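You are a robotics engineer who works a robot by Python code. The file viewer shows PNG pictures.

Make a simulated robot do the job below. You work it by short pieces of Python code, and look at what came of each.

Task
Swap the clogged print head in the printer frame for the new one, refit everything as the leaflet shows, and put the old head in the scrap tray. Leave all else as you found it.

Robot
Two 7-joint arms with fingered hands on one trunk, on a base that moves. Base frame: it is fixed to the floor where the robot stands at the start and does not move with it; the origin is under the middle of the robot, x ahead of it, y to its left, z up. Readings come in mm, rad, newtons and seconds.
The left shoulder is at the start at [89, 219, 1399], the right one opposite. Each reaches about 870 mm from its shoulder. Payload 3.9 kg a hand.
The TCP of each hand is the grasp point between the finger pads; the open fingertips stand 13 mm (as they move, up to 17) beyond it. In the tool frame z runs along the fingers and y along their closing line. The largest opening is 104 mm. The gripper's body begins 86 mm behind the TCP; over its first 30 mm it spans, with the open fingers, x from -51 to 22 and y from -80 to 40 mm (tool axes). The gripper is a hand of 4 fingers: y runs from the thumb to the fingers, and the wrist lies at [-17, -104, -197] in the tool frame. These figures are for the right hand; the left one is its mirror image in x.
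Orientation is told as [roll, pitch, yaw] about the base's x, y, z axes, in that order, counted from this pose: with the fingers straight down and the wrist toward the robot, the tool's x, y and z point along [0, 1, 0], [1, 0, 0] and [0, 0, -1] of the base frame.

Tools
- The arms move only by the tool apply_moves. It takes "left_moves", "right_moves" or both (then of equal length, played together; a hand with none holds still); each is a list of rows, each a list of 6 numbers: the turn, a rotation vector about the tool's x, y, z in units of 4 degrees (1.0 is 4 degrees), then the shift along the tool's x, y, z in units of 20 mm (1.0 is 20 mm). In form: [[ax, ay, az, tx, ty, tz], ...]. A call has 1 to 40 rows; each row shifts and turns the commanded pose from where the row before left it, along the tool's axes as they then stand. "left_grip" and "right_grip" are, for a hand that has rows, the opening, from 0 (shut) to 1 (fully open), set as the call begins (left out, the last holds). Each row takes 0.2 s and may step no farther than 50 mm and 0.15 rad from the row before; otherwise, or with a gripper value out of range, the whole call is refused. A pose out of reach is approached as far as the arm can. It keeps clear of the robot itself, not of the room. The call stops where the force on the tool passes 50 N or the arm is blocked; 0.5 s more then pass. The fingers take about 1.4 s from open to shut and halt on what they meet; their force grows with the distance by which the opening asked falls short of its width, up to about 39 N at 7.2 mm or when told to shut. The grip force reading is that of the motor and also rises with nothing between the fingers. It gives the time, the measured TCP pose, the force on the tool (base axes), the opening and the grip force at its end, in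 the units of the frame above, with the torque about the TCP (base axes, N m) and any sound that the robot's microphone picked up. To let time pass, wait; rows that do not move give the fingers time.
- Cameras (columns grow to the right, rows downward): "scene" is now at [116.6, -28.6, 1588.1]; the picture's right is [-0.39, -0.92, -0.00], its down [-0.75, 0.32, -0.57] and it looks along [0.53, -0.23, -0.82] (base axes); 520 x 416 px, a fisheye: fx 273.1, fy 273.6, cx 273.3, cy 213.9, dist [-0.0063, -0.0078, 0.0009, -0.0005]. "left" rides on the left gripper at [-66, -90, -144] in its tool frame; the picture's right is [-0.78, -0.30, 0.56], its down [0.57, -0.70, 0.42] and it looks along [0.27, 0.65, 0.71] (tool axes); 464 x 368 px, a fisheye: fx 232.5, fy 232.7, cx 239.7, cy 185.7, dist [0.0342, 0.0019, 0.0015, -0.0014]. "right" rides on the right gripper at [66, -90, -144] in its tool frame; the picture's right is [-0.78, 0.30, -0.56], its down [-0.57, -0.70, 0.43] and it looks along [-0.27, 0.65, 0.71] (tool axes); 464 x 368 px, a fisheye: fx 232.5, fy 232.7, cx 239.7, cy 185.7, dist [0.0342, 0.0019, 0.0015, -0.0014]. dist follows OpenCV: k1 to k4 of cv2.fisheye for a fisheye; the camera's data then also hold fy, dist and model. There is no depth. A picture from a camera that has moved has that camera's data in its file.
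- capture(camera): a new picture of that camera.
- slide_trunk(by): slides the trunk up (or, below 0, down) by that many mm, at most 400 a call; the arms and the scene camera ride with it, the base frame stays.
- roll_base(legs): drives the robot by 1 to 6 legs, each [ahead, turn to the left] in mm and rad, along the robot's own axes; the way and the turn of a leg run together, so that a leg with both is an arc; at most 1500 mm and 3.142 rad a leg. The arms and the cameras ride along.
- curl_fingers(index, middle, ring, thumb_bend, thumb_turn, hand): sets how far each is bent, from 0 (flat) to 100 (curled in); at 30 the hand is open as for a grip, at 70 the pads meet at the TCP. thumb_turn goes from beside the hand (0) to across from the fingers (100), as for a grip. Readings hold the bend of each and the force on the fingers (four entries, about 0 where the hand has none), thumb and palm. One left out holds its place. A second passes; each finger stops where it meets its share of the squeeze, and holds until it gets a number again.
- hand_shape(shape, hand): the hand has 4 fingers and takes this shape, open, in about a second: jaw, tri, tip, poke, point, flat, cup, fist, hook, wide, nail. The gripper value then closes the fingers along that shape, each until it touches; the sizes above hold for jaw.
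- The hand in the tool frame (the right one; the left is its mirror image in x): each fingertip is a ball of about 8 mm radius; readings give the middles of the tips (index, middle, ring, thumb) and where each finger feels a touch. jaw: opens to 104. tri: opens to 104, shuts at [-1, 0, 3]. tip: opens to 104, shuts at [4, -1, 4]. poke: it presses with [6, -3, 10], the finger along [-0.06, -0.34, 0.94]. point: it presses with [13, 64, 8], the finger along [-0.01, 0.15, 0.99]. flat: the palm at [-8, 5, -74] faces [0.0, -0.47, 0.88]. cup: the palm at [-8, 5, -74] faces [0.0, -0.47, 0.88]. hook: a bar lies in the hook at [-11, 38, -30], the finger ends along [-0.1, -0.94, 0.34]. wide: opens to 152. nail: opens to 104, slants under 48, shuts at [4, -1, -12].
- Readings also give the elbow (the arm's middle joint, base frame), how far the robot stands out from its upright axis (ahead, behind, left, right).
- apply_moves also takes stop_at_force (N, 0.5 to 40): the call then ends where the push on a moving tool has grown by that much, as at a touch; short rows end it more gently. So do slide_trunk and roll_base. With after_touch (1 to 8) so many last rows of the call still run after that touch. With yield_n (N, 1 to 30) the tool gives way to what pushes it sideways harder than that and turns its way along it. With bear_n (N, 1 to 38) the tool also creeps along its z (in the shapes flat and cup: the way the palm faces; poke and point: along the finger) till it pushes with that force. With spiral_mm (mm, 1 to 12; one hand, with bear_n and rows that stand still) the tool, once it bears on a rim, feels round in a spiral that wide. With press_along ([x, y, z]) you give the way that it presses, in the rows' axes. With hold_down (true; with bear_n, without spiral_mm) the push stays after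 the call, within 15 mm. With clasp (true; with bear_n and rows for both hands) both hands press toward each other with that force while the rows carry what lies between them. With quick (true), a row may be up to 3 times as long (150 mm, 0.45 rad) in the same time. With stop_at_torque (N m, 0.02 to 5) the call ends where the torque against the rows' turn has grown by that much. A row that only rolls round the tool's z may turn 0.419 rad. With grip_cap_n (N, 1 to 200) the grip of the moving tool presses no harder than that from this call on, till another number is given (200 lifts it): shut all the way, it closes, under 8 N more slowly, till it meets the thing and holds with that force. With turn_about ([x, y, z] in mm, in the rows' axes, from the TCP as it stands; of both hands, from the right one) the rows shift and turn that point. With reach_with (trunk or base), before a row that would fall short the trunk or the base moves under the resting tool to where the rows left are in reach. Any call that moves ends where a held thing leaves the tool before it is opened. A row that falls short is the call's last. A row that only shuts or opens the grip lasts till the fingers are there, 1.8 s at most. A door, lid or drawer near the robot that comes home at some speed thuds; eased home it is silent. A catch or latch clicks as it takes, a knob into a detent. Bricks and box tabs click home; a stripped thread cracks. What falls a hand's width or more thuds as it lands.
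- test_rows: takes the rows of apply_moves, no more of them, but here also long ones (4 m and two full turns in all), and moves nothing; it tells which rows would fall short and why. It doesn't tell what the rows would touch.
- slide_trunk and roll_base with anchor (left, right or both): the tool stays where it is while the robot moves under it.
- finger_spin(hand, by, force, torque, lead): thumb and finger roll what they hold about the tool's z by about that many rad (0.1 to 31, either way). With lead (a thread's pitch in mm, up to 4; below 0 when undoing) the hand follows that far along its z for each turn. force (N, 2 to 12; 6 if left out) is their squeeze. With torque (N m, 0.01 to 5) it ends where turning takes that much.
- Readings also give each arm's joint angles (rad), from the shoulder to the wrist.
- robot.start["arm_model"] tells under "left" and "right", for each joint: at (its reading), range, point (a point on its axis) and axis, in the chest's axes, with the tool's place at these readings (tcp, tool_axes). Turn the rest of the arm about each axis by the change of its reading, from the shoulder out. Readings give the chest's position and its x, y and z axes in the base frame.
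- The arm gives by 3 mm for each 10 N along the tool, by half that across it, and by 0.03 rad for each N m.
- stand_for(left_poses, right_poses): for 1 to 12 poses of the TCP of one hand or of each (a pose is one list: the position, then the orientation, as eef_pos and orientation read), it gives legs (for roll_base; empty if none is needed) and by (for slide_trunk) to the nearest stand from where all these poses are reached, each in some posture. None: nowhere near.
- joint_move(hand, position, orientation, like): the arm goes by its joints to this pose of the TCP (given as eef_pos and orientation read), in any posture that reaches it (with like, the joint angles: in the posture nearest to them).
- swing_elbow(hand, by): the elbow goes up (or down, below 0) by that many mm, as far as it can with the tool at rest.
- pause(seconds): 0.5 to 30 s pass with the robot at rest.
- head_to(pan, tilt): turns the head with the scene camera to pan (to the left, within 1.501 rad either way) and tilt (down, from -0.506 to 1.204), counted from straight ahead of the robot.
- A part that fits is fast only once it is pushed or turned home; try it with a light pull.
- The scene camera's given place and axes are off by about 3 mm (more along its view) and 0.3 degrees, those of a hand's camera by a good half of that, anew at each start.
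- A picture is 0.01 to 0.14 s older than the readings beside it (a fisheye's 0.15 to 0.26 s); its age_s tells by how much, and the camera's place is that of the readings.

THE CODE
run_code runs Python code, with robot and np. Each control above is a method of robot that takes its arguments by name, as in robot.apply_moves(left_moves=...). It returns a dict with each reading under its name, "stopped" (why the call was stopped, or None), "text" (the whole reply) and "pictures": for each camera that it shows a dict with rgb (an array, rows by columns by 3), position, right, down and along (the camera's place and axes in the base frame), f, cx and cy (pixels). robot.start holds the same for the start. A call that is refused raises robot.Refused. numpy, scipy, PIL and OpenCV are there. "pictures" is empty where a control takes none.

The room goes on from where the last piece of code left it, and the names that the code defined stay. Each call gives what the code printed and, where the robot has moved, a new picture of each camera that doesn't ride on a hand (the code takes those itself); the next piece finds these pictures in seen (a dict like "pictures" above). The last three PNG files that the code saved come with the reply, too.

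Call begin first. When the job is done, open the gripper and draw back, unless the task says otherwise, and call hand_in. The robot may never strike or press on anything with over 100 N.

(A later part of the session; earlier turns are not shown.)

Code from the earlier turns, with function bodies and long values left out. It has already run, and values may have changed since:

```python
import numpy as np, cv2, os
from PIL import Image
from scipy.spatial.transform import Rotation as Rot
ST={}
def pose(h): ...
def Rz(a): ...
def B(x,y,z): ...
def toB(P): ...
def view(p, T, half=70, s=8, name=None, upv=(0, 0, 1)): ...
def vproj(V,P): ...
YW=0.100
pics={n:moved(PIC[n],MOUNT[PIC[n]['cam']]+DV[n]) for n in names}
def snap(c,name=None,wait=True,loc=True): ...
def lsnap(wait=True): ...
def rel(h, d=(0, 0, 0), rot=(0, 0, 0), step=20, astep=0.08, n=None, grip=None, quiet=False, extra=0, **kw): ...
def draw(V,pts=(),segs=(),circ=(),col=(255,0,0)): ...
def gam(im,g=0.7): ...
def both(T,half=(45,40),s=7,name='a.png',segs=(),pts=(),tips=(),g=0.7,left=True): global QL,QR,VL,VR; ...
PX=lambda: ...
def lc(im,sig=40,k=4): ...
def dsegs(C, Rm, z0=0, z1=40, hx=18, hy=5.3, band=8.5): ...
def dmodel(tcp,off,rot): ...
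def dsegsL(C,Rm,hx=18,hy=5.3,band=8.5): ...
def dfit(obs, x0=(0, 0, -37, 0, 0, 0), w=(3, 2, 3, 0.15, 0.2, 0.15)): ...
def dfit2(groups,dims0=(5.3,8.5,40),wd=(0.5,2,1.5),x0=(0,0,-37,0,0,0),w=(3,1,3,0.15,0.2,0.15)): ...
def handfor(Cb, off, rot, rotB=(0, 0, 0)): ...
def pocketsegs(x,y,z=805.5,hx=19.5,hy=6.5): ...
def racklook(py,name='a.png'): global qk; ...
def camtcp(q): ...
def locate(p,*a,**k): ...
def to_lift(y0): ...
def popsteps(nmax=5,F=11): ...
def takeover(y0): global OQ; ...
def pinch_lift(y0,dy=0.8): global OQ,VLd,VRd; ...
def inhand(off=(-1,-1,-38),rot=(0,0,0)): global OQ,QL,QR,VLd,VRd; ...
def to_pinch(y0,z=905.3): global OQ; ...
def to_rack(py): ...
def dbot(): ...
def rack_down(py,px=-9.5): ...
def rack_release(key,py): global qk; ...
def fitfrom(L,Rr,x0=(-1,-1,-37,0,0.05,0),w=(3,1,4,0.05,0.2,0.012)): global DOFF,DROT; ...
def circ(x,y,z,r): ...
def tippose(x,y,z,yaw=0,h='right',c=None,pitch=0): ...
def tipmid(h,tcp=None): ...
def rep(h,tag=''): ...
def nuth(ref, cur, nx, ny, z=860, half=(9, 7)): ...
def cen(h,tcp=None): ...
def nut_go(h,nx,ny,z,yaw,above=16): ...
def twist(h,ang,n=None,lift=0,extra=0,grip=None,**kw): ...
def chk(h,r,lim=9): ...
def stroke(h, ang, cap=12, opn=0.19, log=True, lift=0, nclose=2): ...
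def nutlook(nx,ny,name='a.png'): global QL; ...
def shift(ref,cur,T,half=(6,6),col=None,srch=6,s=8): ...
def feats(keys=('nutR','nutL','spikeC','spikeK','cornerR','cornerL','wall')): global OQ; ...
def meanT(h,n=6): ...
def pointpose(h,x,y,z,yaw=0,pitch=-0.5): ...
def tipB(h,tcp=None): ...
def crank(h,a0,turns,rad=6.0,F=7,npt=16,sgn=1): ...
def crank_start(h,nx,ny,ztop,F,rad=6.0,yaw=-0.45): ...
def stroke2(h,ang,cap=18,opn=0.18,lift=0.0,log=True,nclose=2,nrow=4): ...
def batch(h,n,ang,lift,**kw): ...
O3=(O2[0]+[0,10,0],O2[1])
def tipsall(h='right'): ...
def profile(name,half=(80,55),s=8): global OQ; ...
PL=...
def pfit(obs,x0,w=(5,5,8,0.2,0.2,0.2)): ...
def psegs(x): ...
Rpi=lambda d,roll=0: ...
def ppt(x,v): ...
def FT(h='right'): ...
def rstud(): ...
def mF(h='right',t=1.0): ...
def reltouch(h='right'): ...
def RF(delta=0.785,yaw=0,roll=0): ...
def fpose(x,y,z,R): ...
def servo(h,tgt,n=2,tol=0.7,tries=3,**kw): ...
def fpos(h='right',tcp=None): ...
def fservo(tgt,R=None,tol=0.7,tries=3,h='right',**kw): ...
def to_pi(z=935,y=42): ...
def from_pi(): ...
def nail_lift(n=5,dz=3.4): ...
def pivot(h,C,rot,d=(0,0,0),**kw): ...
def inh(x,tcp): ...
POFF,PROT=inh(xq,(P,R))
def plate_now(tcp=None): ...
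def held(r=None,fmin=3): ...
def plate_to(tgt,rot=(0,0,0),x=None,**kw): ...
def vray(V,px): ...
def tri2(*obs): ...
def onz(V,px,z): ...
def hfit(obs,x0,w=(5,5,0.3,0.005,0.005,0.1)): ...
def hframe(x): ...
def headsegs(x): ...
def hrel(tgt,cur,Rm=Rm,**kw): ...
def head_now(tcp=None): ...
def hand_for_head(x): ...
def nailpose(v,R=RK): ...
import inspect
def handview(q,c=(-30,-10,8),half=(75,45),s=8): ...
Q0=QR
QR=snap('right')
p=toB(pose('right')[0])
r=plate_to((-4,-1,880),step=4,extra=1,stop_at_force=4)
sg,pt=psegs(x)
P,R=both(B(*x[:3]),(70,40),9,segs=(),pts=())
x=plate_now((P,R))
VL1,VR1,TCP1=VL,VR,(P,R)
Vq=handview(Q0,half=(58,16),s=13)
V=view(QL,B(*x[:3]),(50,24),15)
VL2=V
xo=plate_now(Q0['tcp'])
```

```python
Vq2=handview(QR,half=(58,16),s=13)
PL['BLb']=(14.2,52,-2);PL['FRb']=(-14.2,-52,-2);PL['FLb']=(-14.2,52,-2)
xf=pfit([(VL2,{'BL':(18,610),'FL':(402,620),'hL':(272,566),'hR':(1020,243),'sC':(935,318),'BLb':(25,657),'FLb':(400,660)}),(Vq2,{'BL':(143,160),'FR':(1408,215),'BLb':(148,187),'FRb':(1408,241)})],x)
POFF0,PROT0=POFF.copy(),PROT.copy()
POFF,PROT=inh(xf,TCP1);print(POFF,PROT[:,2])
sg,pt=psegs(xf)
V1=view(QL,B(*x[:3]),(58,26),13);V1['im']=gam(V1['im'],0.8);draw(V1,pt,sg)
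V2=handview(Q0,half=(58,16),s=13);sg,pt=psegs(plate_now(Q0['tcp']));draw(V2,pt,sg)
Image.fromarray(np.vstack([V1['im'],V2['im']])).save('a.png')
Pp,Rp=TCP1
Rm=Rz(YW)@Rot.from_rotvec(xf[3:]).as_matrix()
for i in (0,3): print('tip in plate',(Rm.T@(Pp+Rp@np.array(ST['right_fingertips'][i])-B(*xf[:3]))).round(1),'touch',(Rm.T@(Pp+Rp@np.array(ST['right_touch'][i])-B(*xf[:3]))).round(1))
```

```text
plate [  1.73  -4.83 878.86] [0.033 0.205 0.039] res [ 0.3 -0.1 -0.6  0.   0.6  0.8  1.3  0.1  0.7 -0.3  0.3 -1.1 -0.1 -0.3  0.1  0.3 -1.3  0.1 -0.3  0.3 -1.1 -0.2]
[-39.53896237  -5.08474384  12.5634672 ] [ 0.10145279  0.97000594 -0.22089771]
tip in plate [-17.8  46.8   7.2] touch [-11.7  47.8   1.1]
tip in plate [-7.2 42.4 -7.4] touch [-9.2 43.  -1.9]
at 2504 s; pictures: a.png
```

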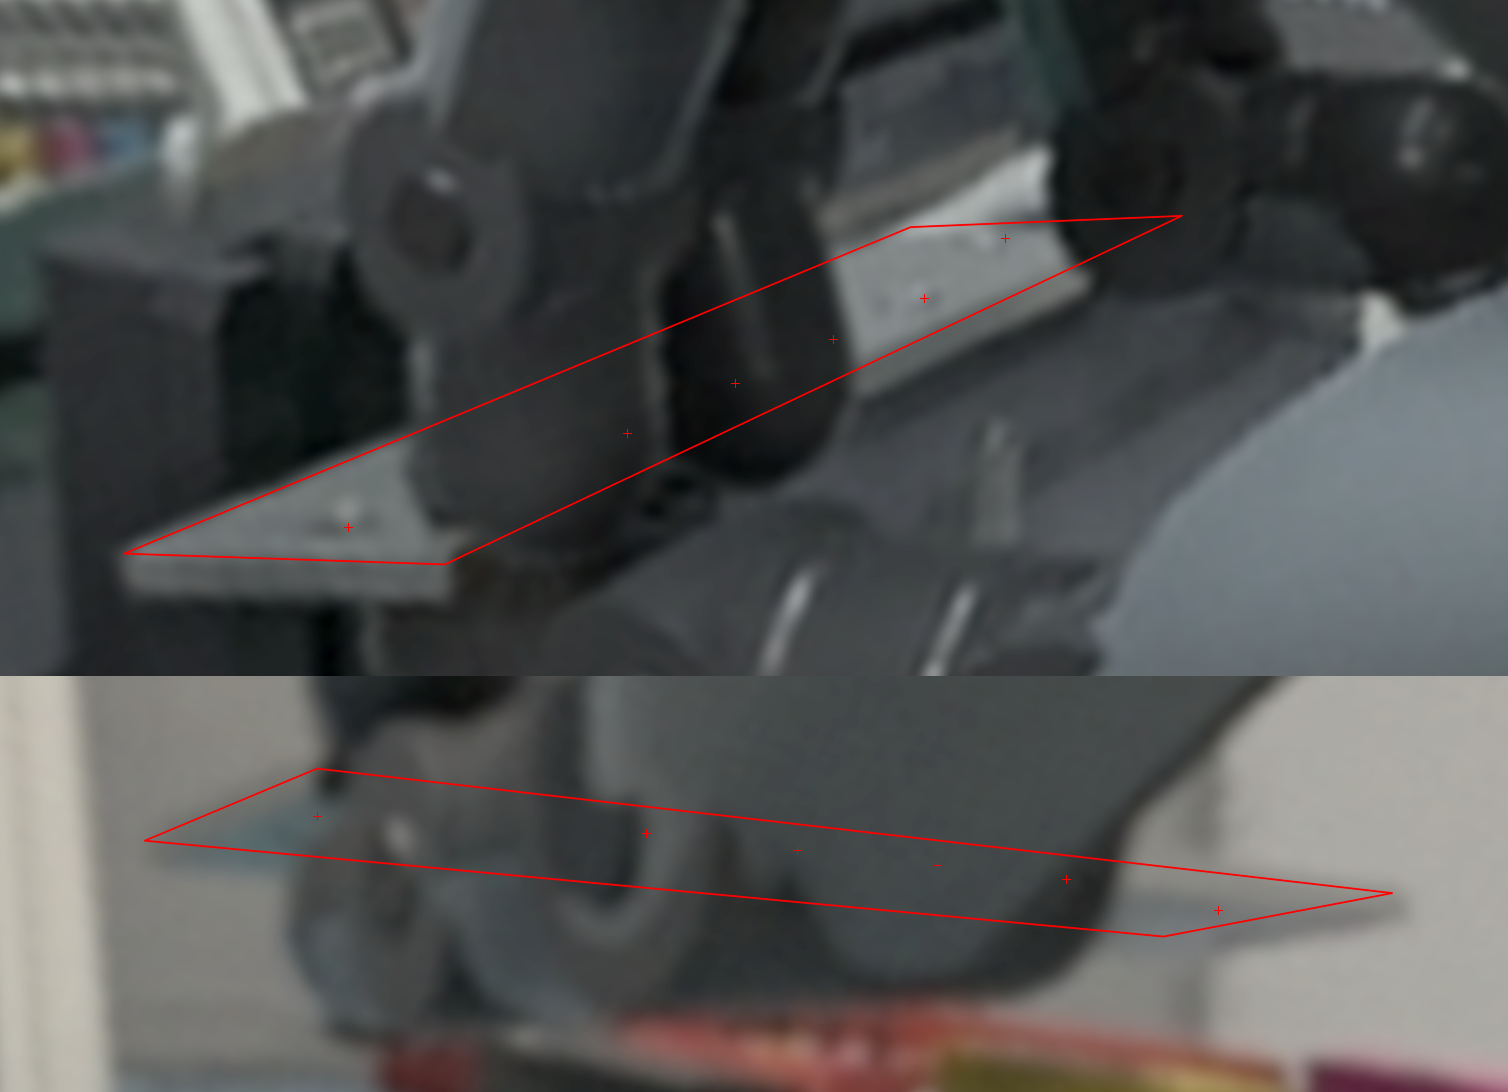

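```python
Rt=Rot.from_rotvec([0.075,0.17,0.0]).as_matrix()
dr=Rot.from_matrix(Rt@Rot.from_rotvec(xf[3:]).as_matrix().T).as_rotvec();print(dr)
r=plate_to((-0.5,-0.5,875),rot=dr,x=xf,n=6,extra=1,stop_at_force=4); held(r); rep('right')
def plook(T=(0,0,866),half=(58,26),s=13,ov=True):
    global QR,QL,VL,VR,XP,TCPv
    QR=snap('right');QL=lsnap(False);TCPv=QR['tcp'];XP=plate_now(TCPv)
    print('plate',XP[:3].round(1),XP[3:].round(3),'hL',ppt(XP,PL['hL']),'hR',ppt(XP,PL['hR']),'thumb',toB(TCPv[0]+TCPv[1]@np.array(ST['right_fingertips'][3])).round(1))
    sg,pt=psegs(XP)
    pt=[pt[0],pt[1],B(1,45,860.5),B(1,-45,860.5)]
    VL=view(QL,B(*T),half,s);VR=view(QR,B(*T),half,s)
    for V in(VL,VR):
        V['im']=gam(V['im'],0.7)
        if ov: draw(V,pt,sg if ov==2 else ())
        print([np.round(vproj(V,p)).tolist() for p in pt])
    Image.fromarray(np.vstack([VL['im'],VR['im']])).save('a.png')
plook()
```

```text
[ 0.03856424 -0.03356909 -0.04331625]
 B [ -7.1  40.  887.1] yaw -0.46 F [-0.  -0.3 -1.3] Tz -0.01 gap 3.4 ff [4.6, 0.0, 0.1, 0.1, 5.1] [] 
locate right 25 near 1 med 0.2 dtcp [ 0.2 -0.7  2. ] drot [ 0.0042 -0.0001 -0.0027]
plate [ -1.5   0.6 873.7] [0.074 0.169 0.005] hL [ -1.4  45.4 877. ] hR [ -1.6 -44.3 870.3] thumb [ -9.8  43.3 870.8]
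[[356.0, 406.0], [1074.0, 135.0], [345.0, 619.0], [1048.0, 233.0]]
[[219.0, 190.0], [1177.0, 276.0], [211.0, 435.0], [1160.0, 388.0]]
at 2506 s; pictures: scene, a.png
```

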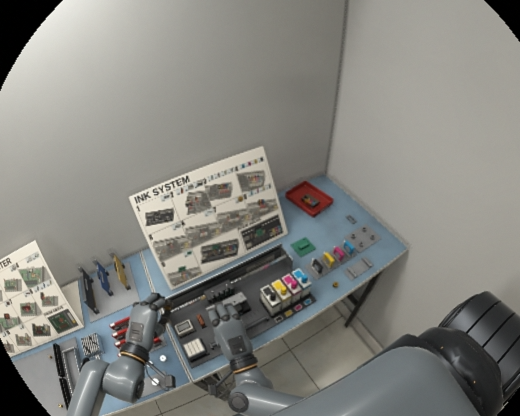

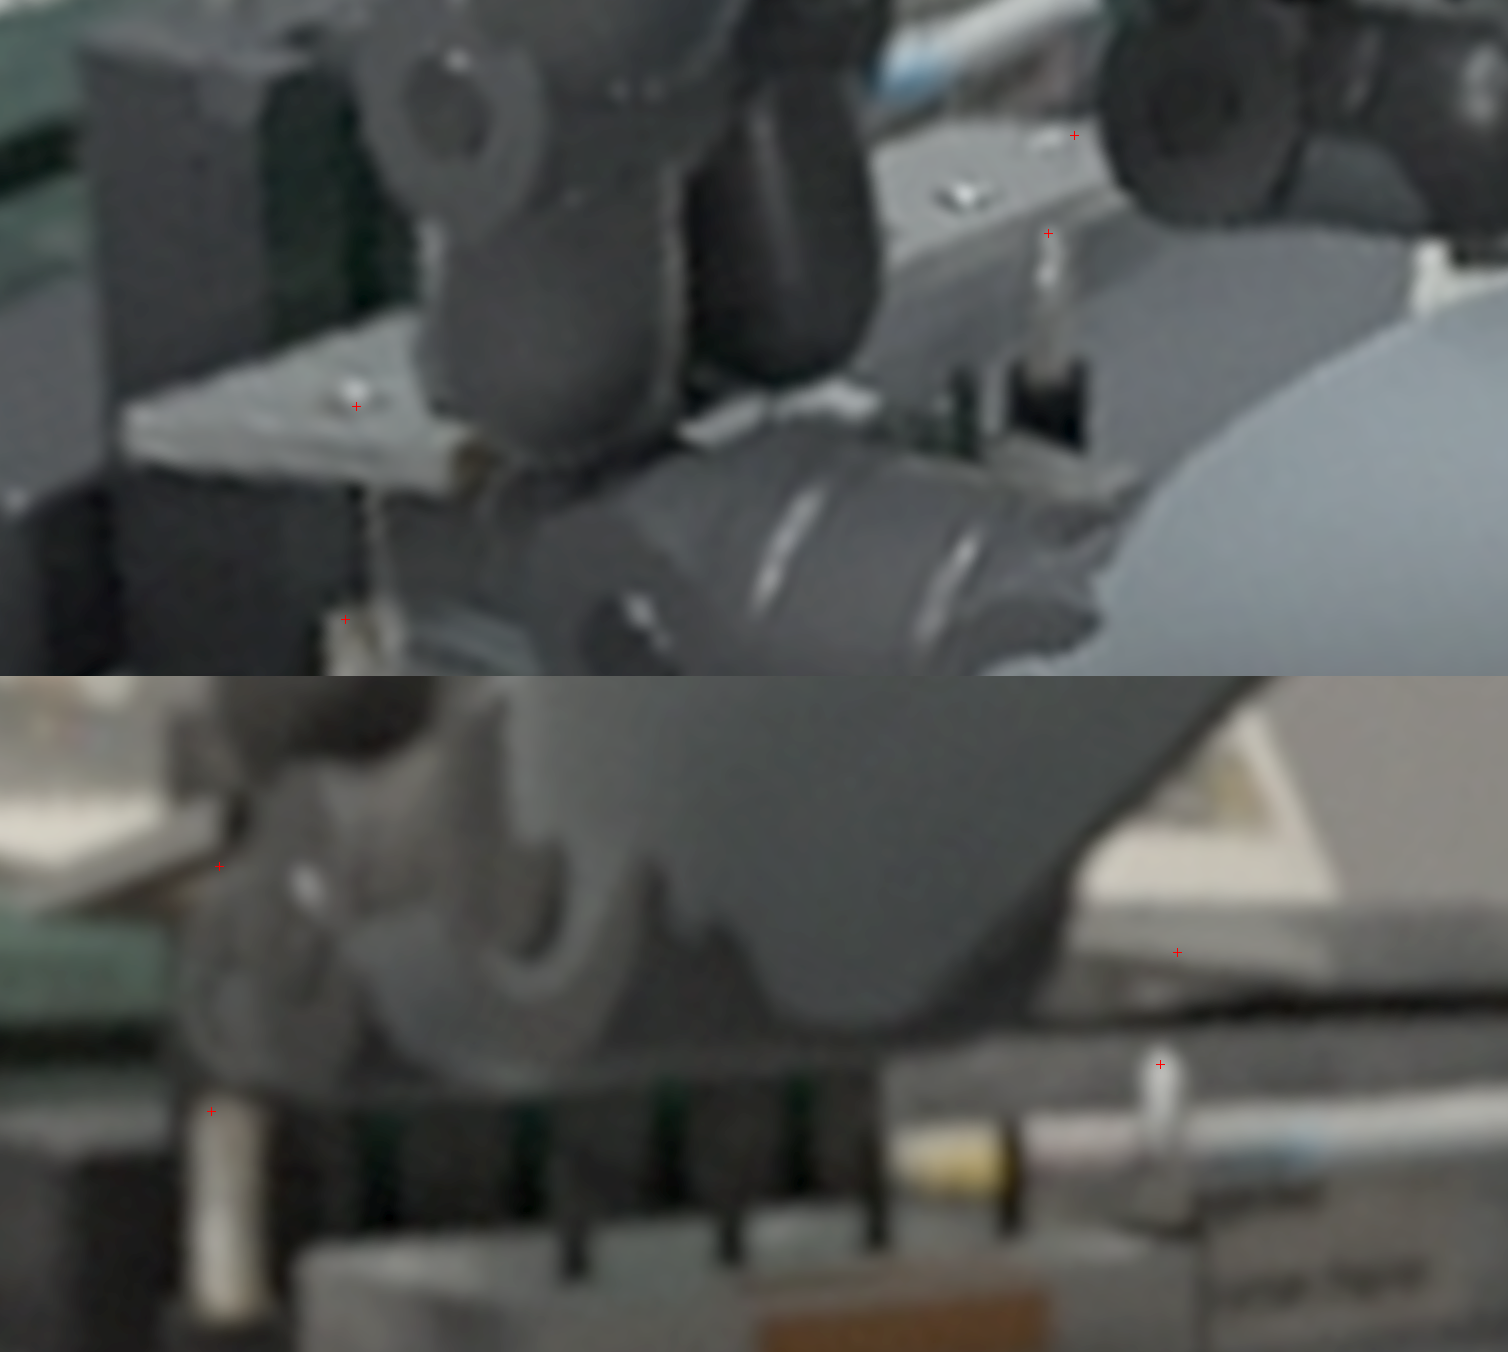

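```python
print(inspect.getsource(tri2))
print('cams',toB(QL['position']).round(0),toB(QR['position']).round(0))
print('studR',tri2(VL,(1048,232),VR,(1160,372)))
print('studL',tri2(VL,(358,612),VR,(226,420)))
PL['hRb']=(0,-45,-2)
xf=pfit([(VL,{'BL':(122,410),'FL':(458,440),'hL':(352,398),'hR':(1045,142),'sC':(963,196),'BLb':(127,455),'FLb':(452,492)}),(VR,{'hRb':(1160,322),'FR':(1335,272),'FRb':(1335,300),'FL':(222,128)})],XP)
print(ppt(xf,PL['hL']),ppt(xf,PL['hR']))
```

```text
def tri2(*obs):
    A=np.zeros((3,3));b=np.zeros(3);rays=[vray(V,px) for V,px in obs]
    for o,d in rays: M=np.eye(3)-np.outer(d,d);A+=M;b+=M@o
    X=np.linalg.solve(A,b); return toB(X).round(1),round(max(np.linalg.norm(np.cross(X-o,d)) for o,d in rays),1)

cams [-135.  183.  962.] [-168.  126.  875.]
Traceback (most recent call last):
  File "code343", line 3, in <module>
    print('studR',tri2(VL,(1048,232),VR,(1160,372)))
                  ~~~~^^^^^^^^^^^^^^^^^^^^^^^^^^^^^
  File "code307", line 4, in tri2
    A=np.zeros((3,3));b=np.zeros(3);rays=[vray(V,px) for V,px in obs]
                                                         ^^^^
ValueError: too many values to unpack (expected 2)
at 2506 s; pictures: none, as the robot has not moved
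```

```python
print('studR',tri2((VL,(1048,232)),(VR,(1160,372))))
print('studL',tri2((VL,(358,612)),(VR,(226,420))))
PL['hRb']=(0,-45,-2)
xf=pfit([(VL,{'BL':(122,410),'FL':(458,440),'hL':(352,398),'hR':(1045,142),'sC':(963,196),'BLb':(127,455),'FLb':(452,492)}),(VR,{'hRb':(1160,322),'FR':(1335,272),'FRb':(1335,300),'FL':(222,128)})],XP)
print(ppt(xf,PL['hL']),ppt(xf,PL['hR']))
# bearing differences hole - stud, seen from each camera
def lat(V,pxa,pxb,Tb):
    o,da=vray(V,pxa);_,db=vray(V,pxb);D=np.linalg.norm((B(*Tb)-o)[:2])
    a=np.arctan2(da[1],da[0])-YW;b=np.arctan2(db[1],db[0])-YW
    n=np.array([-np.sin(b),np.cos(b)]);return n.round(2),round((a-b)*D,2)
print(lat(VL,(1045,142),(1048,232),(1,-45,860)),lat(VR,(1160,322),(1160,372),(1,-45,860)),lat(VL,(352,398),(358,612),(1,45,860)))
```

```text
studR (array([ -0.5, -43. , 861.8]), np.float64(0.4))
studL (array([ -0.2,  44.7, 861.4]), np.float64(0.2))
plate [ -0.31   0.76 873.06] [0.091 0.178 0.034] res [ 0.   0.5 -0.4  0.6  0.2  0.4  0.2  0.4 -0.2  0.6 -0.  -0.8  0.3 -1.  -0.4 -0.5  0.   0.   0.1 -0.3  0.2  0.2]
[ -1.5  45.6 877.3] [  0.9 -44.  868.9]
(array([0.86, 0.51]), np.float64(0.56)) (array([0.71, 0.7 ]), np.float64(0.03)) (array([0.72, 0.7 ]), np.float64(-0.36))
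at 2506 s; pictures: none, as the robot has not moved
```

```python
POFF,PROT=inh(xf,TCPv)
r=rel('right',(0.2,-0.9,-5),n=5,extra=1,stop_at_force=2.5,quiet=True); rep('right');print(reltouch())
plook(T=(0,0,862))
```

```text
B [ -8.8  39.6 882.5] yaw -0.46 F [-0.  -0.3 -0.7] Tz -0.03 gap 3.4 ff [4.7, 0.0, 0.0, 0.0, 5.1] [] 
[[0.7, -5.1, 8.0], None, None, [0.7, 4.2, -3.2]]
locate right 24 near 2 med 0.2 dtcp [ 0.7 -0.1  0.8] drot [ 0.0063 -0.0005 -0.0028]
plate [ -0.4  -0.1 868.5] [0.091 0.177 0.034] hL [ -1.6  44.7 872.7] hR [  0.7 -44.9 864.3] thumb [ -9.9  42.5 866.2]
[[366.0, 416.0], [1054.0, 145.0], [343.0, 572.0], [1050.0, 184.0]]
[[230.0, 194.0], [1164.0, 300.0], [209.0, 375.0], [1162.0, 343.0]]
at 2508 s; pictures: scene, a.png
```

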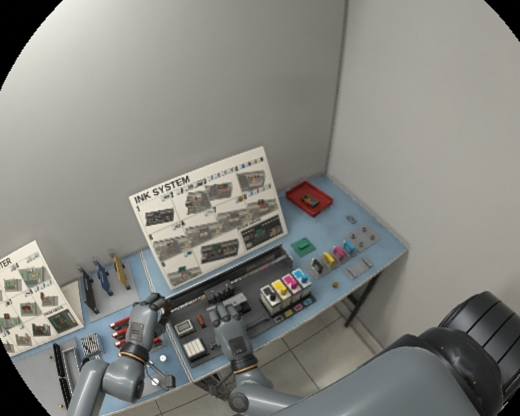

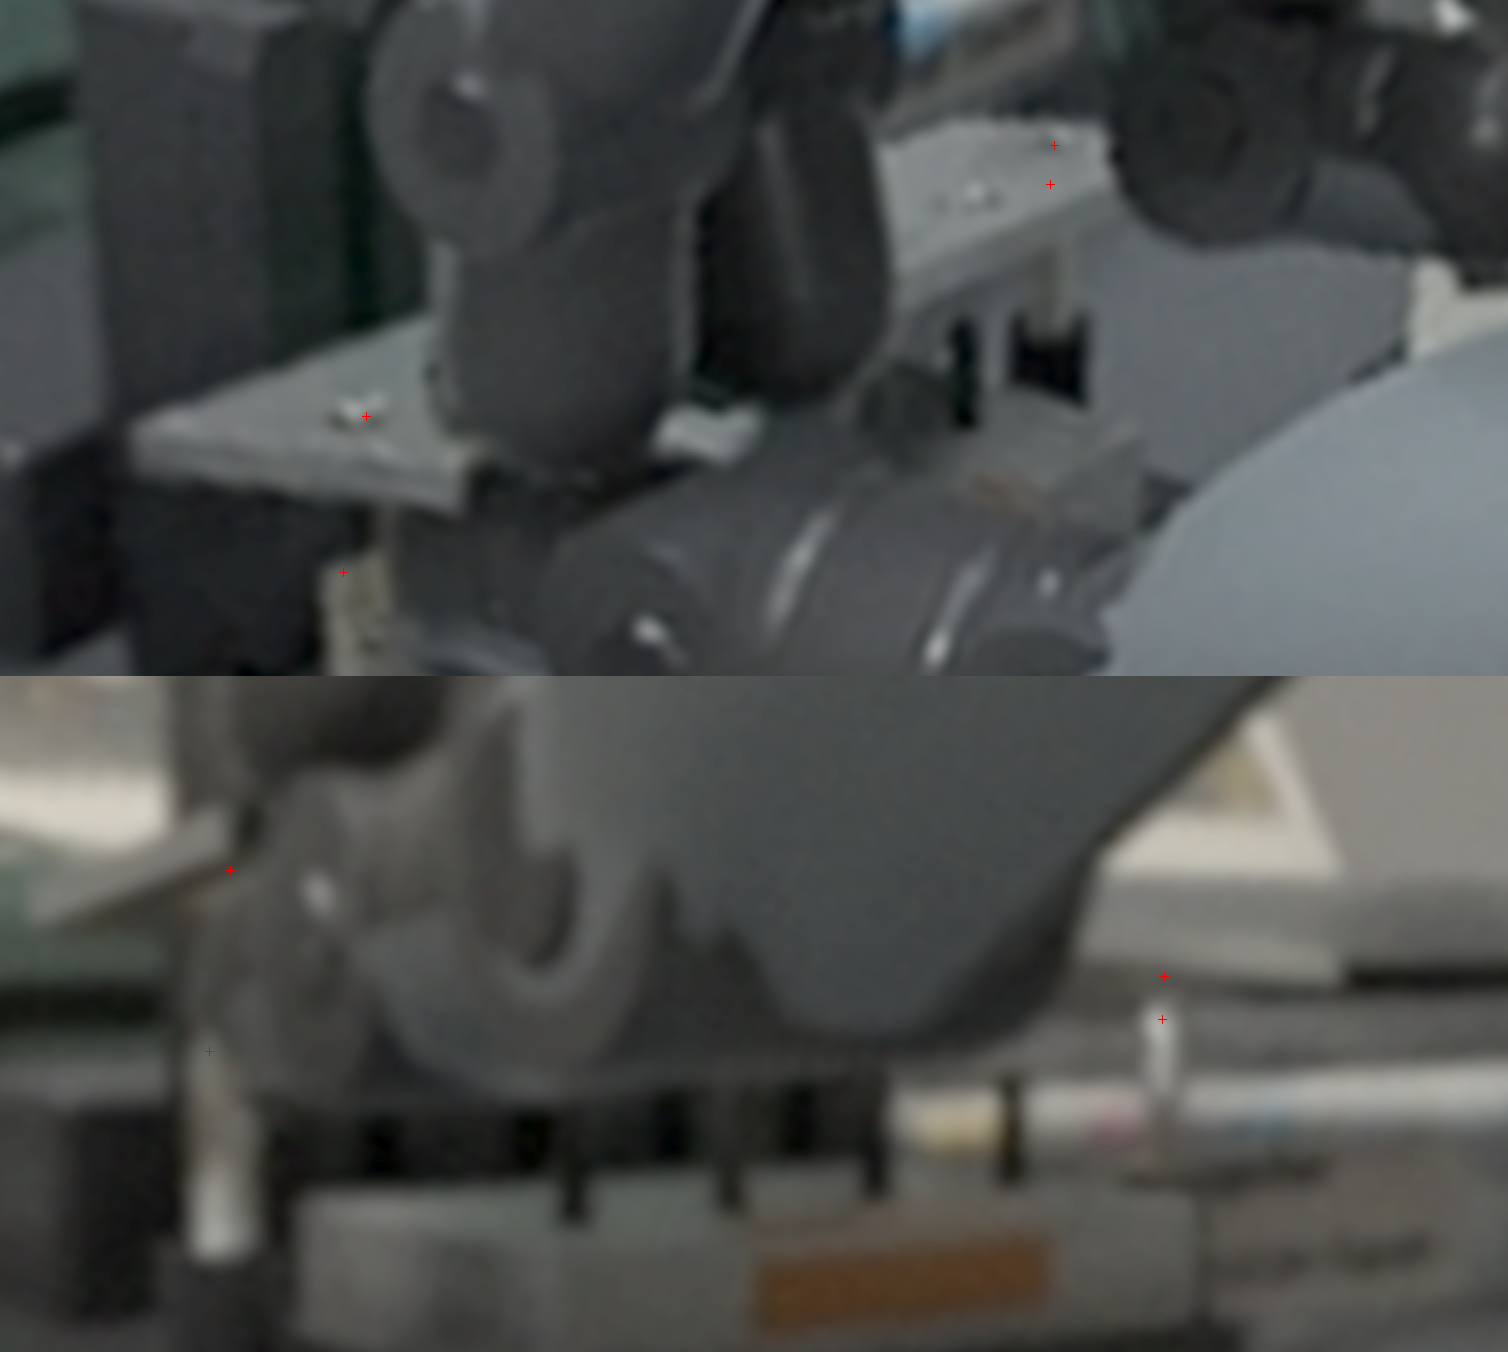

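```python
r=rel('right',(0.2,0,-4),n=5,extra=1,stop_at_force=2.5,quiet=True); rep('right');print(reltouch(),ST['right_fingertips'])
plook(T=(0,0,860))
```

```text
B [ -8.   39.8 879.6] yaw -0.45 F [-0.  -0.3 -0.4] Tz -0.01 gap 3.4 ff [4.6, 0.1, 0.0, 0.1, 4.9] [] 
[[-2.8, -3.9, 7.9], None, None, [1.7, 5.1, -4.6]] [[6.0, -8.1, -9.6], [-10.6, -7.0, -11.9], [-30.2, -7.5, -54.3], [1.1, -18.8, 4.3]]
locate right 22 near 1 med 0.17 dtcp [ 0.3 -1.3  0.4] drot [ 0.0054 -0.004  -0.0026]
plate [  0.2  -0.1 864.4] [0.09  0.177 0.035] hL [ -1.   44.7 868.6] hR [  1.4 -44.8 860.2] thumb [ -9.4  42.5 862.1]
[[361.0, 448.0], [1047.0, 163.0], [342.0, 549.0], [1051.0, 160.0]]
[[226.0, 221.0], [1157.0, 327.0], [209.0, 341.0], [1161.0, 324.0]]
at 2510 s; pictures: scene, a.png
```

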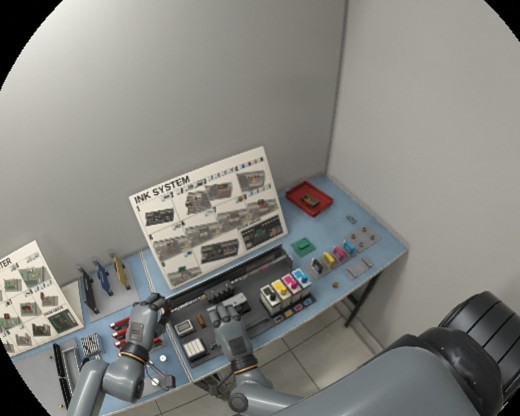

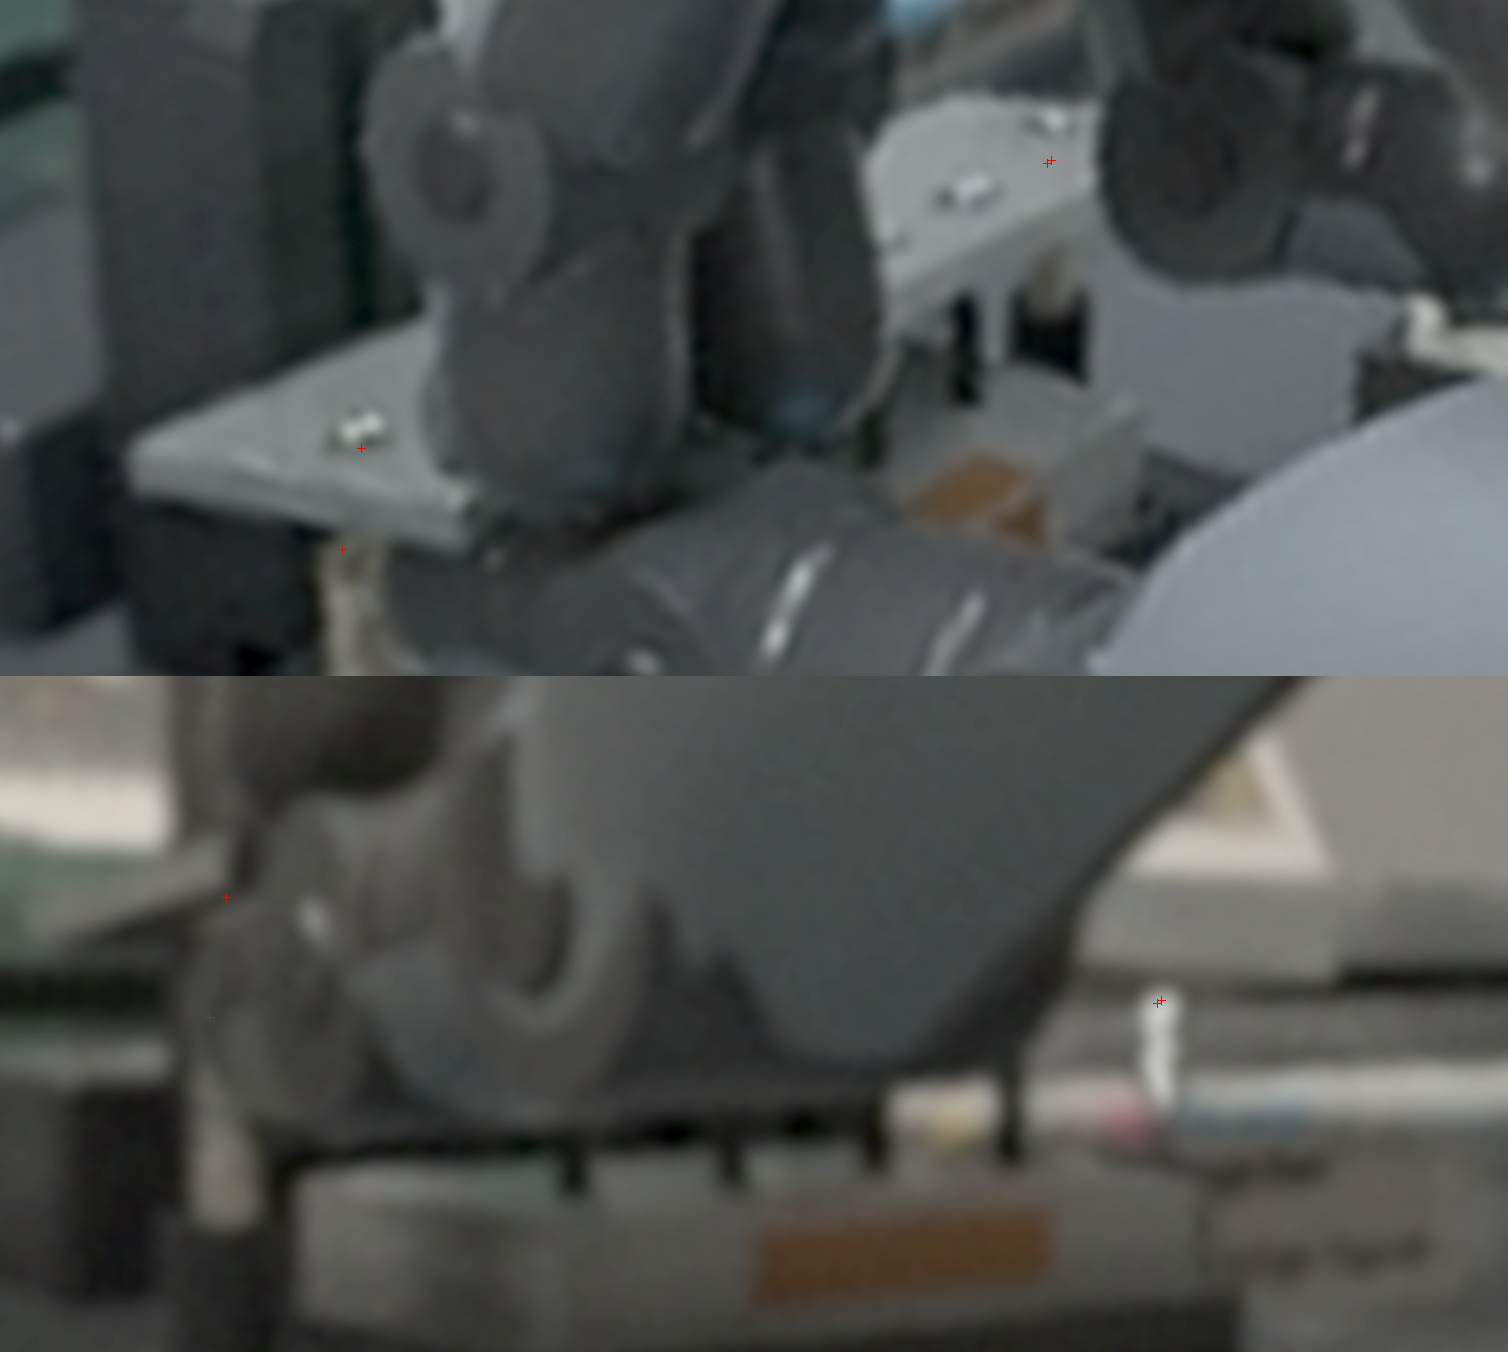

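```python
VLc,VRc=VL,VR
r=rel('right',(0,0,3.5),n=4,extra=0,quiet=True); held(r)
r=rel('right',(-1.7,2.3,0),n=3,extra=1,quiet=True); held(r); rep('right');print(reltouch(),ST['right_fingertips'])
plook(T=(0,0,860))
```

```text
B [ -8.3  39.7 883.2] yaw -0.45 F [ 0.1 -0.  -0.5] Tz 0.07 gap 3.4 ff [4.5, 0.1, 0.1, 0.0, 5.2] [] 
[[1.0, -3.9, 7.5], None, None, [0.8, 5.2, -2.7]] [[6.0, -8.1, -9.6], [-10.6, -7.0, -11.9], [-30.2, -7.5, -54.3], [1.1, -18.8, 4.3]]
locate right 24 near 1 med 0.23 dtcp [ 0.3 -1.   0.8] drot [ 0.006   0.0028 -0.0059]
plate [ -2.8   2.5 868.6] [0.091 0.181 0.031] hL [ -3.8  47.3 872.8] hR [ -1.7 -42.3 864.4] thumb [-12.1  45.1 866.3]
[[362.0, 414.0], [1063.0, 134.0], [342.0, 549.0], [1051.0, 160.0]]
[[210.0, 167.0], [1161.0, 273.0], [212.0, 350.0], [1160.0, 316.0]]
at 2513 s; pictures: scene, a.png
```

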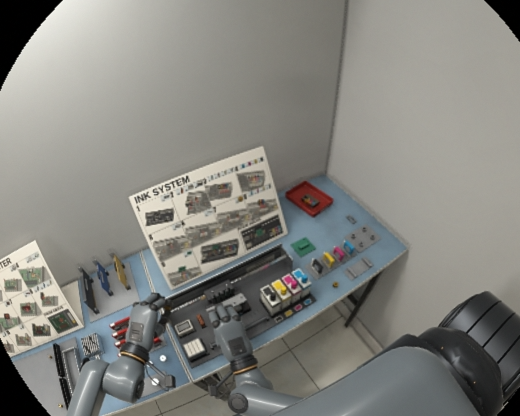

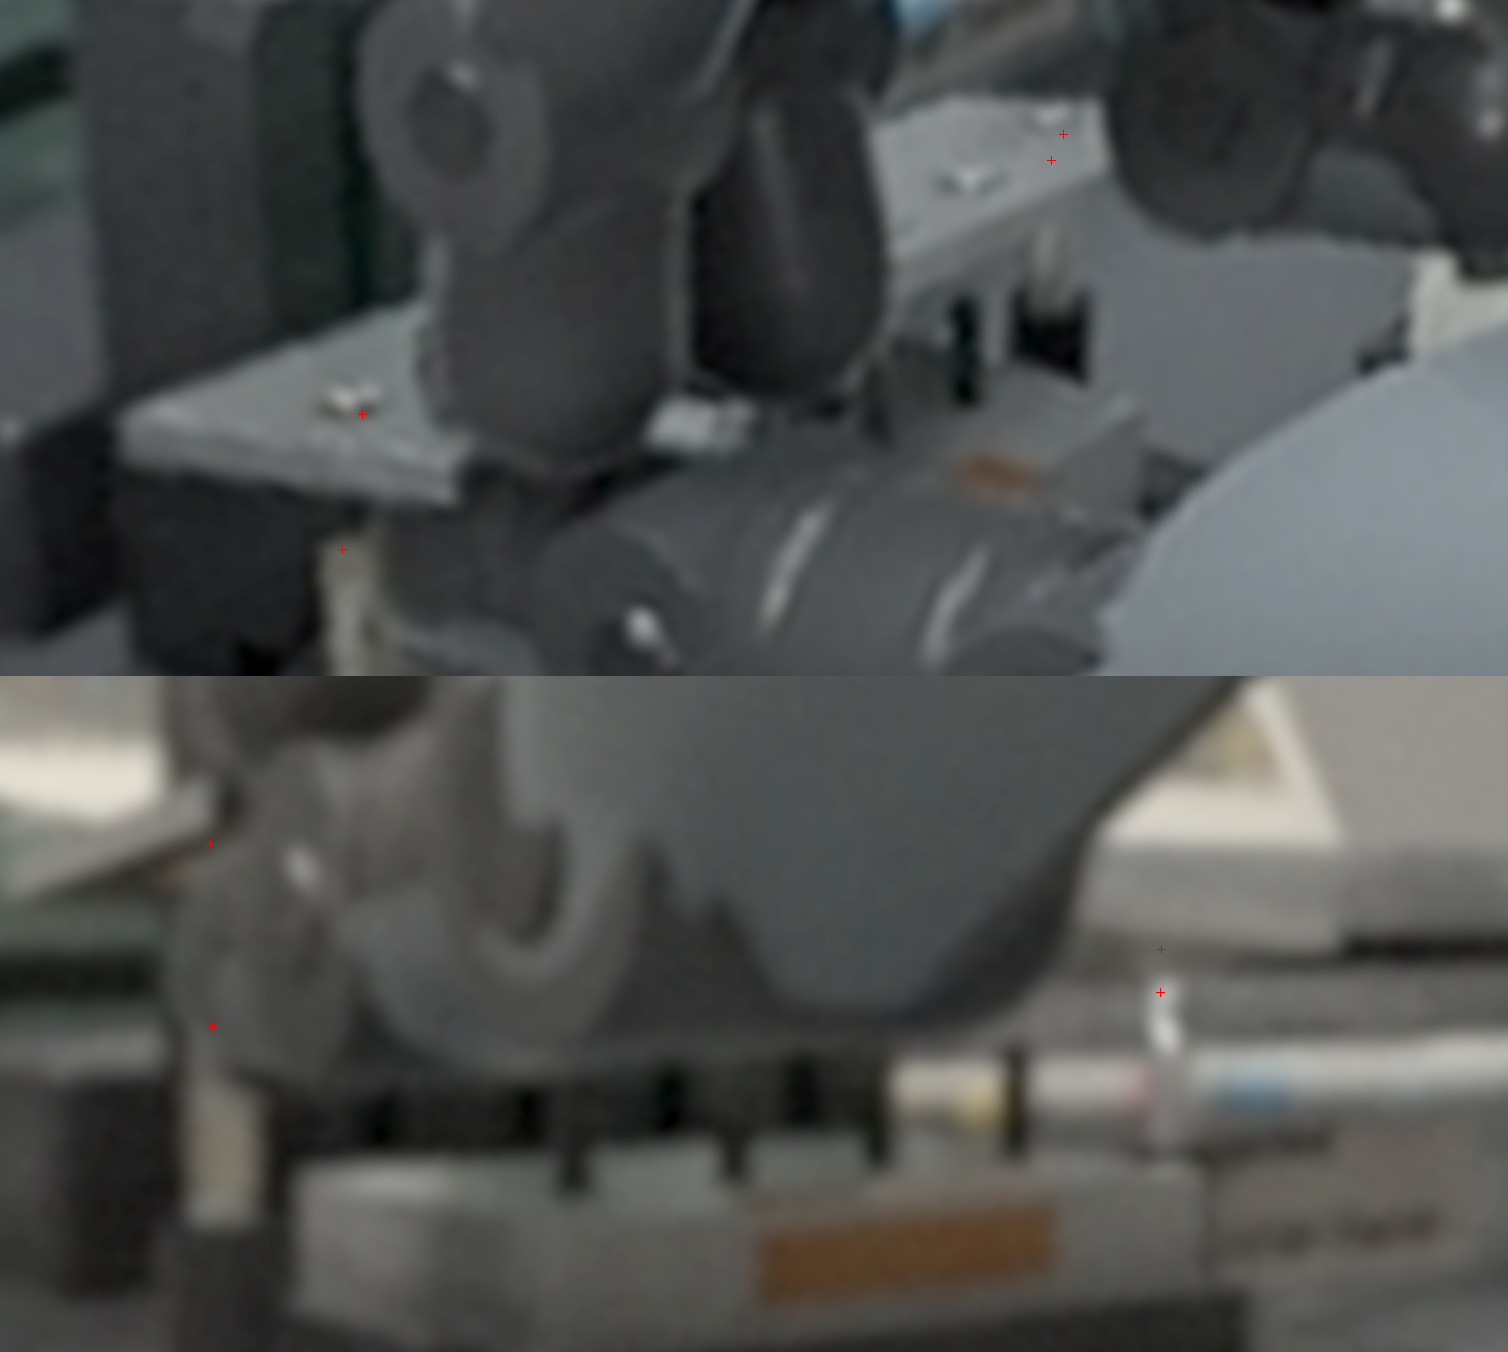

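```python
def elook(mark=True):
    global QR,QL,E
    QR=snap('right');QL=lsnap(False)
    E=[view(QL,B(1,-45,860.5),(16,14),22),view(QR,B(1,-45,860.5),(16,14),22),view(QL,B(1,45,860.5),(16,14),22),view(QR,B(1,45,860.5),(16,14),22)]
    for V in E:
        V['im']=gam(V['im'],0.7)
        if mark: draw(V,[V['T'],V['T']+[0,0,2],V['T']-[0,0,12.5]])
    Image.fromarray(np.vstack([np.hstack([E[0]['im'],E[1]['im']]),np.hstack([E[2]['im'],E[3]['im']])])).save('a.png')
    print('vis',toB(QR['tcp'][0]).round(1))
r=rel('right',(0,0,-4),n=5,extra=1,stop_at_force=2.5,quiet=True); rep('right');print(reltouch(),ST['right_fingertips'])
elook()
```

```text
B [ -8.7  40.9 878.6] yaw -0.45 F [-0.  -0.5 -0.5] Tz 0.0 gap 3.4 ff [4.5, 0.0, 0.1, 0.0, 4.9] [] 
[[-3.6, -3.7, 8.0], None, None, [0.0, 4.7, -3.9]] [[6.0, -8.1, -9.6], [-10.6, -7.0, -11.9], [-30.2, -7.5, -54.3], [1.1, -18.8, 4.3]]
locate right 20 near 2 med 0.17 dtcp [ 0.5 -1.8  2.4] drot [ 0.0043 -0.0013 -0.004 ]
vis [ -8.5  40.4 880.2]
at 2515 s; pictures: scene, a.png
```

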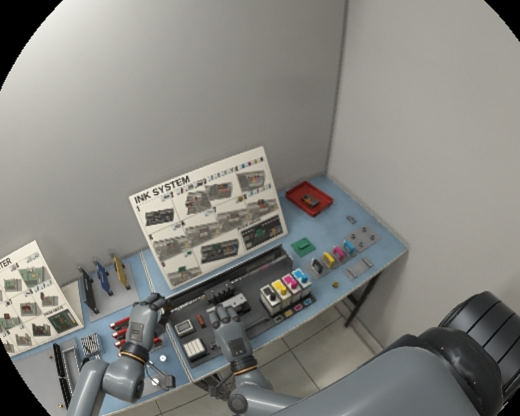

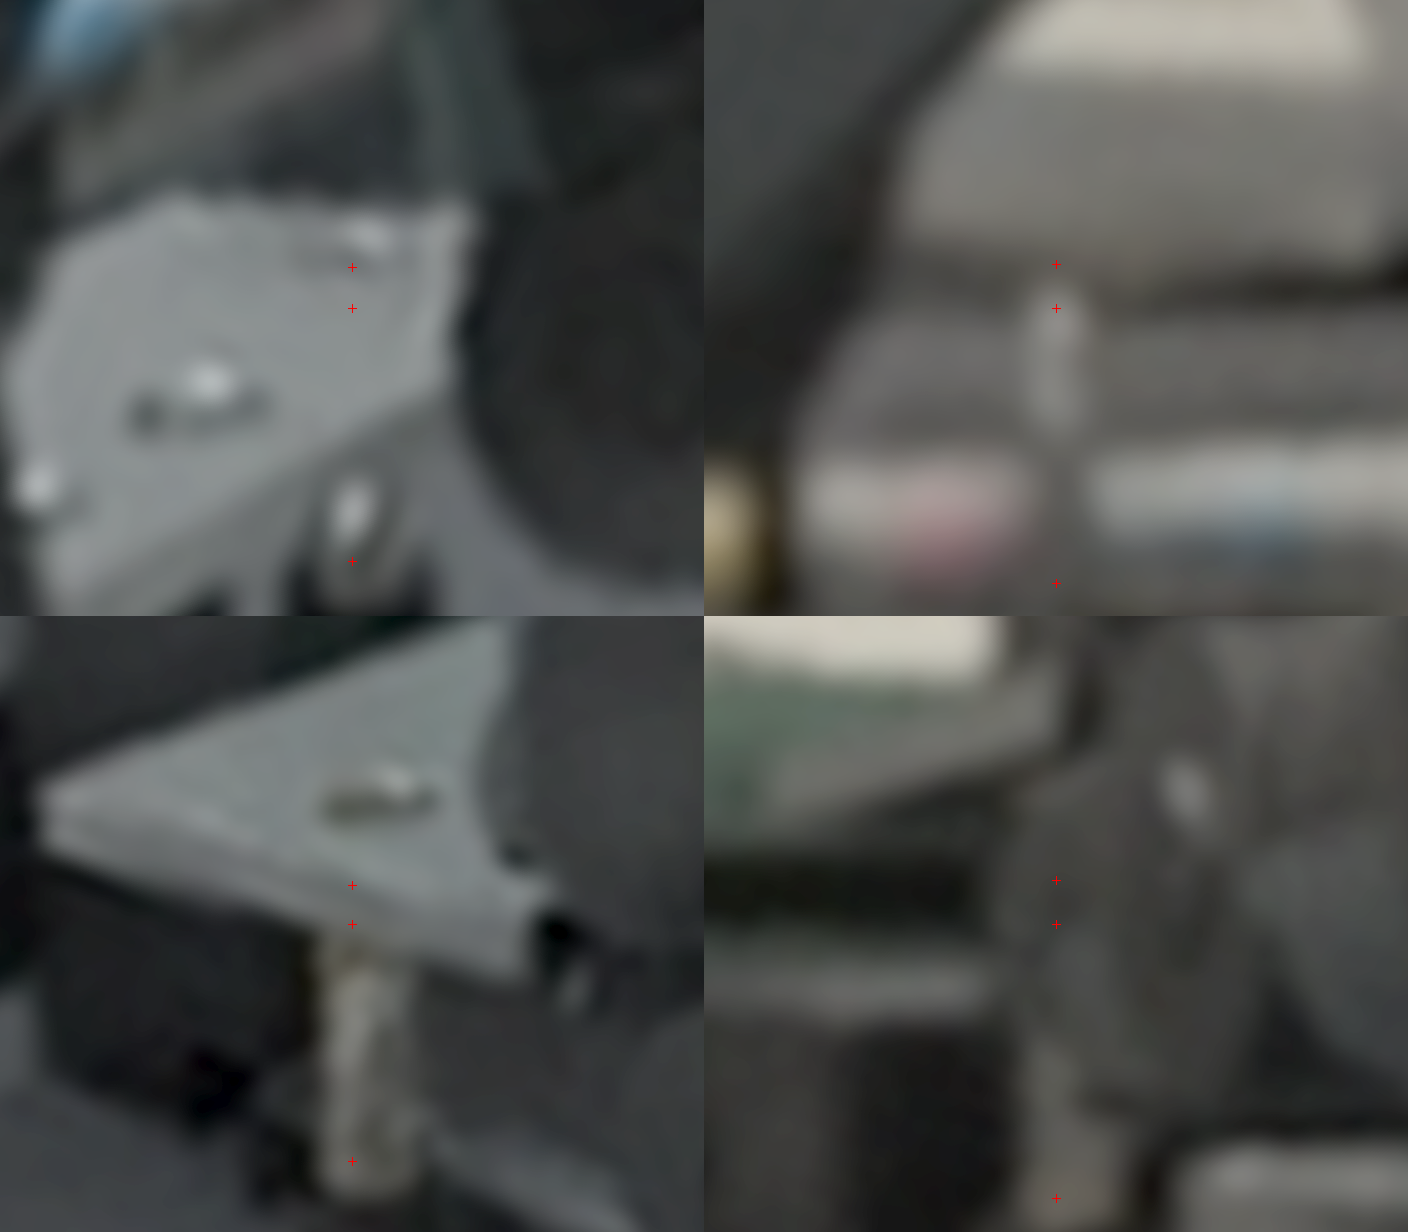

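```python
print(O3, ST['left_orientation'], [k for k in ST if 'left' in k])
print(ST['left_elbow'] if 'left_elbow' in ST else '', ST.get('right_elbow'))
for k,q in pics.items():
    if isinstance(q,dict) and q.get('cam')=='left': print(k,toB(q['position']).round(0),(q['along']@Rz(YW)).round(2))
```

```text
(array([565.58028646,  80.3109227 , 918.31700175]), array([[ 0.49498059,  0.64471486,  0.58252636],
       [ 0.86361503, -0.29117525, -0.41156536],
       [-0.09572505,  0.70679539, -0.70091154]])) [-0.134, -0.79, -0.426] ['left_eef_pos', 'left_orientation', 'left_force', 'left_wrist_torque', 'left_finger_gap', 'left_gripper_force', 'left_shape', 'left_bend', 'left_finger forces', 'left_fingertips', 'left_joint angles', 'left_elbow', 'trunk travel left (down, up)', "left joints allow a turn about the tool's z of", 'left hand out of reach, approached as far as the arm can', 'left_mean force', 'left_still pressing with', 'left_touch']
[128.1, 416.4, 1070.6] [80.9, -255.0, 1015.6]
l0 [  -2.    1. 1202.] [ 0.67  0.2  -0.72]
l1 [  21.   41. 1087.] [ 0.88  0.31 -0.36]
l2 [  47.   62. 1045.] [ 0.88  0.31 -0.36]
l3 [  56.  -99. 1053.] [ 0.88  0.31 -0.36]
l4 [-113.   28. 1075.] [ 0.65  0.27 -0.71]
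l5 [-106. -230. 1105.] [ 0.57 -0.4  -0.72]
c1 [ -44.    1. 1078.] [ 0.34  0.44 -0.83]
c2 [-154.   -3. 1010.] [ 0.73  0.45 -0.51]
c3 [-156.  -90.  965.] [ 0.5   0.81 -0.3 ]
la0 [-186.  -74. 1009.] [ 0.72  0.58 -0.37]
la1 [-168.   25. 1020.] [ 0.88  0.17 -0.44]
la2 [-132.   82. 1044.] [ 0.85 -0.13 -0.52]
la3 [-127.   31. 1081.] [ 0.8   0.2  -0.56]
la4 [-131.  -22. 1118.] [ 0.76 -0.22 -0.61]
la5 [-158.  -50. 1076.] [ 0.42  0.67 -0.62]
la6 [ -83.  -57. 1093.] [ 0.28  0.56 -0.78]
la7 [-226.  -23. 1035.] [ 0.96 -0.09 -0.26]
o1 [-49. 212. 968.] [ 0.59 -0.81 -0.05]
d1 [  -6.  106. 1049.] [ 0.5  -0.63 -0.59]
d2 [ -42.   47. 1066.] [ 0.66  0.01 -0.75]
d3 [   3.    1. 1074.] [ 0.25  0.44 -0.86]
o3 [-13. 211. 953.] [ 0.49 -0.87  0.07]
g1 [-136.  170.  965.] [ 0.93 -0.35 -0.08]
h1 [-150.  215.  934.] [ 0.65 -0.72 -0.25]
h2 [-148.  196.  919.] [ 0.65 -0.72 -0.24]
h3 [-155.  215.  926.] [ 0.66 -0.71 -0.24]
lstandby [-156.  215.  926.] [ 0.66 -0.71 -0.24]
L_plate [-167.  219.  921.] [ 0.66 -0.71 -0.25]
L_O2 [-135.  182.  965.] [ 0.94 -0.35 -0.07]
L_after [-134.  182.  965.] [ 0.94 -0.35 -0.07]
L_nutL0 [ -73.  -40. 1024.] [ 0.58  0.39 -0.71]
L_nut_onstud [ -45.  -58. 1007.] [ 0.45  0.54 -0.71]
L_nut_held [ -45.  -59. 1026.] [ 0.45  0.54 -0.71]
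L_bare [-135.  183.  963.] [ 0.93 -0.35 -0.07]
plate_lifted_L [-135.  183.  962.] [ 0.94 -0.35 -0.07]
old_L [-135.  183.  962.] [ 0.94 -0.35 -0.07]
seat_L [-135.  183.  962.] [ 0.94 -0.35 -0.07]
pocket_L [-135.  183.  962.] [ 0.94 -0.35 -0.07]
new_L [-135.  183.  962.] [ 0.93 -0.35 -0.07]
at 2515 s; pictures: none, as the robot has not moved
```

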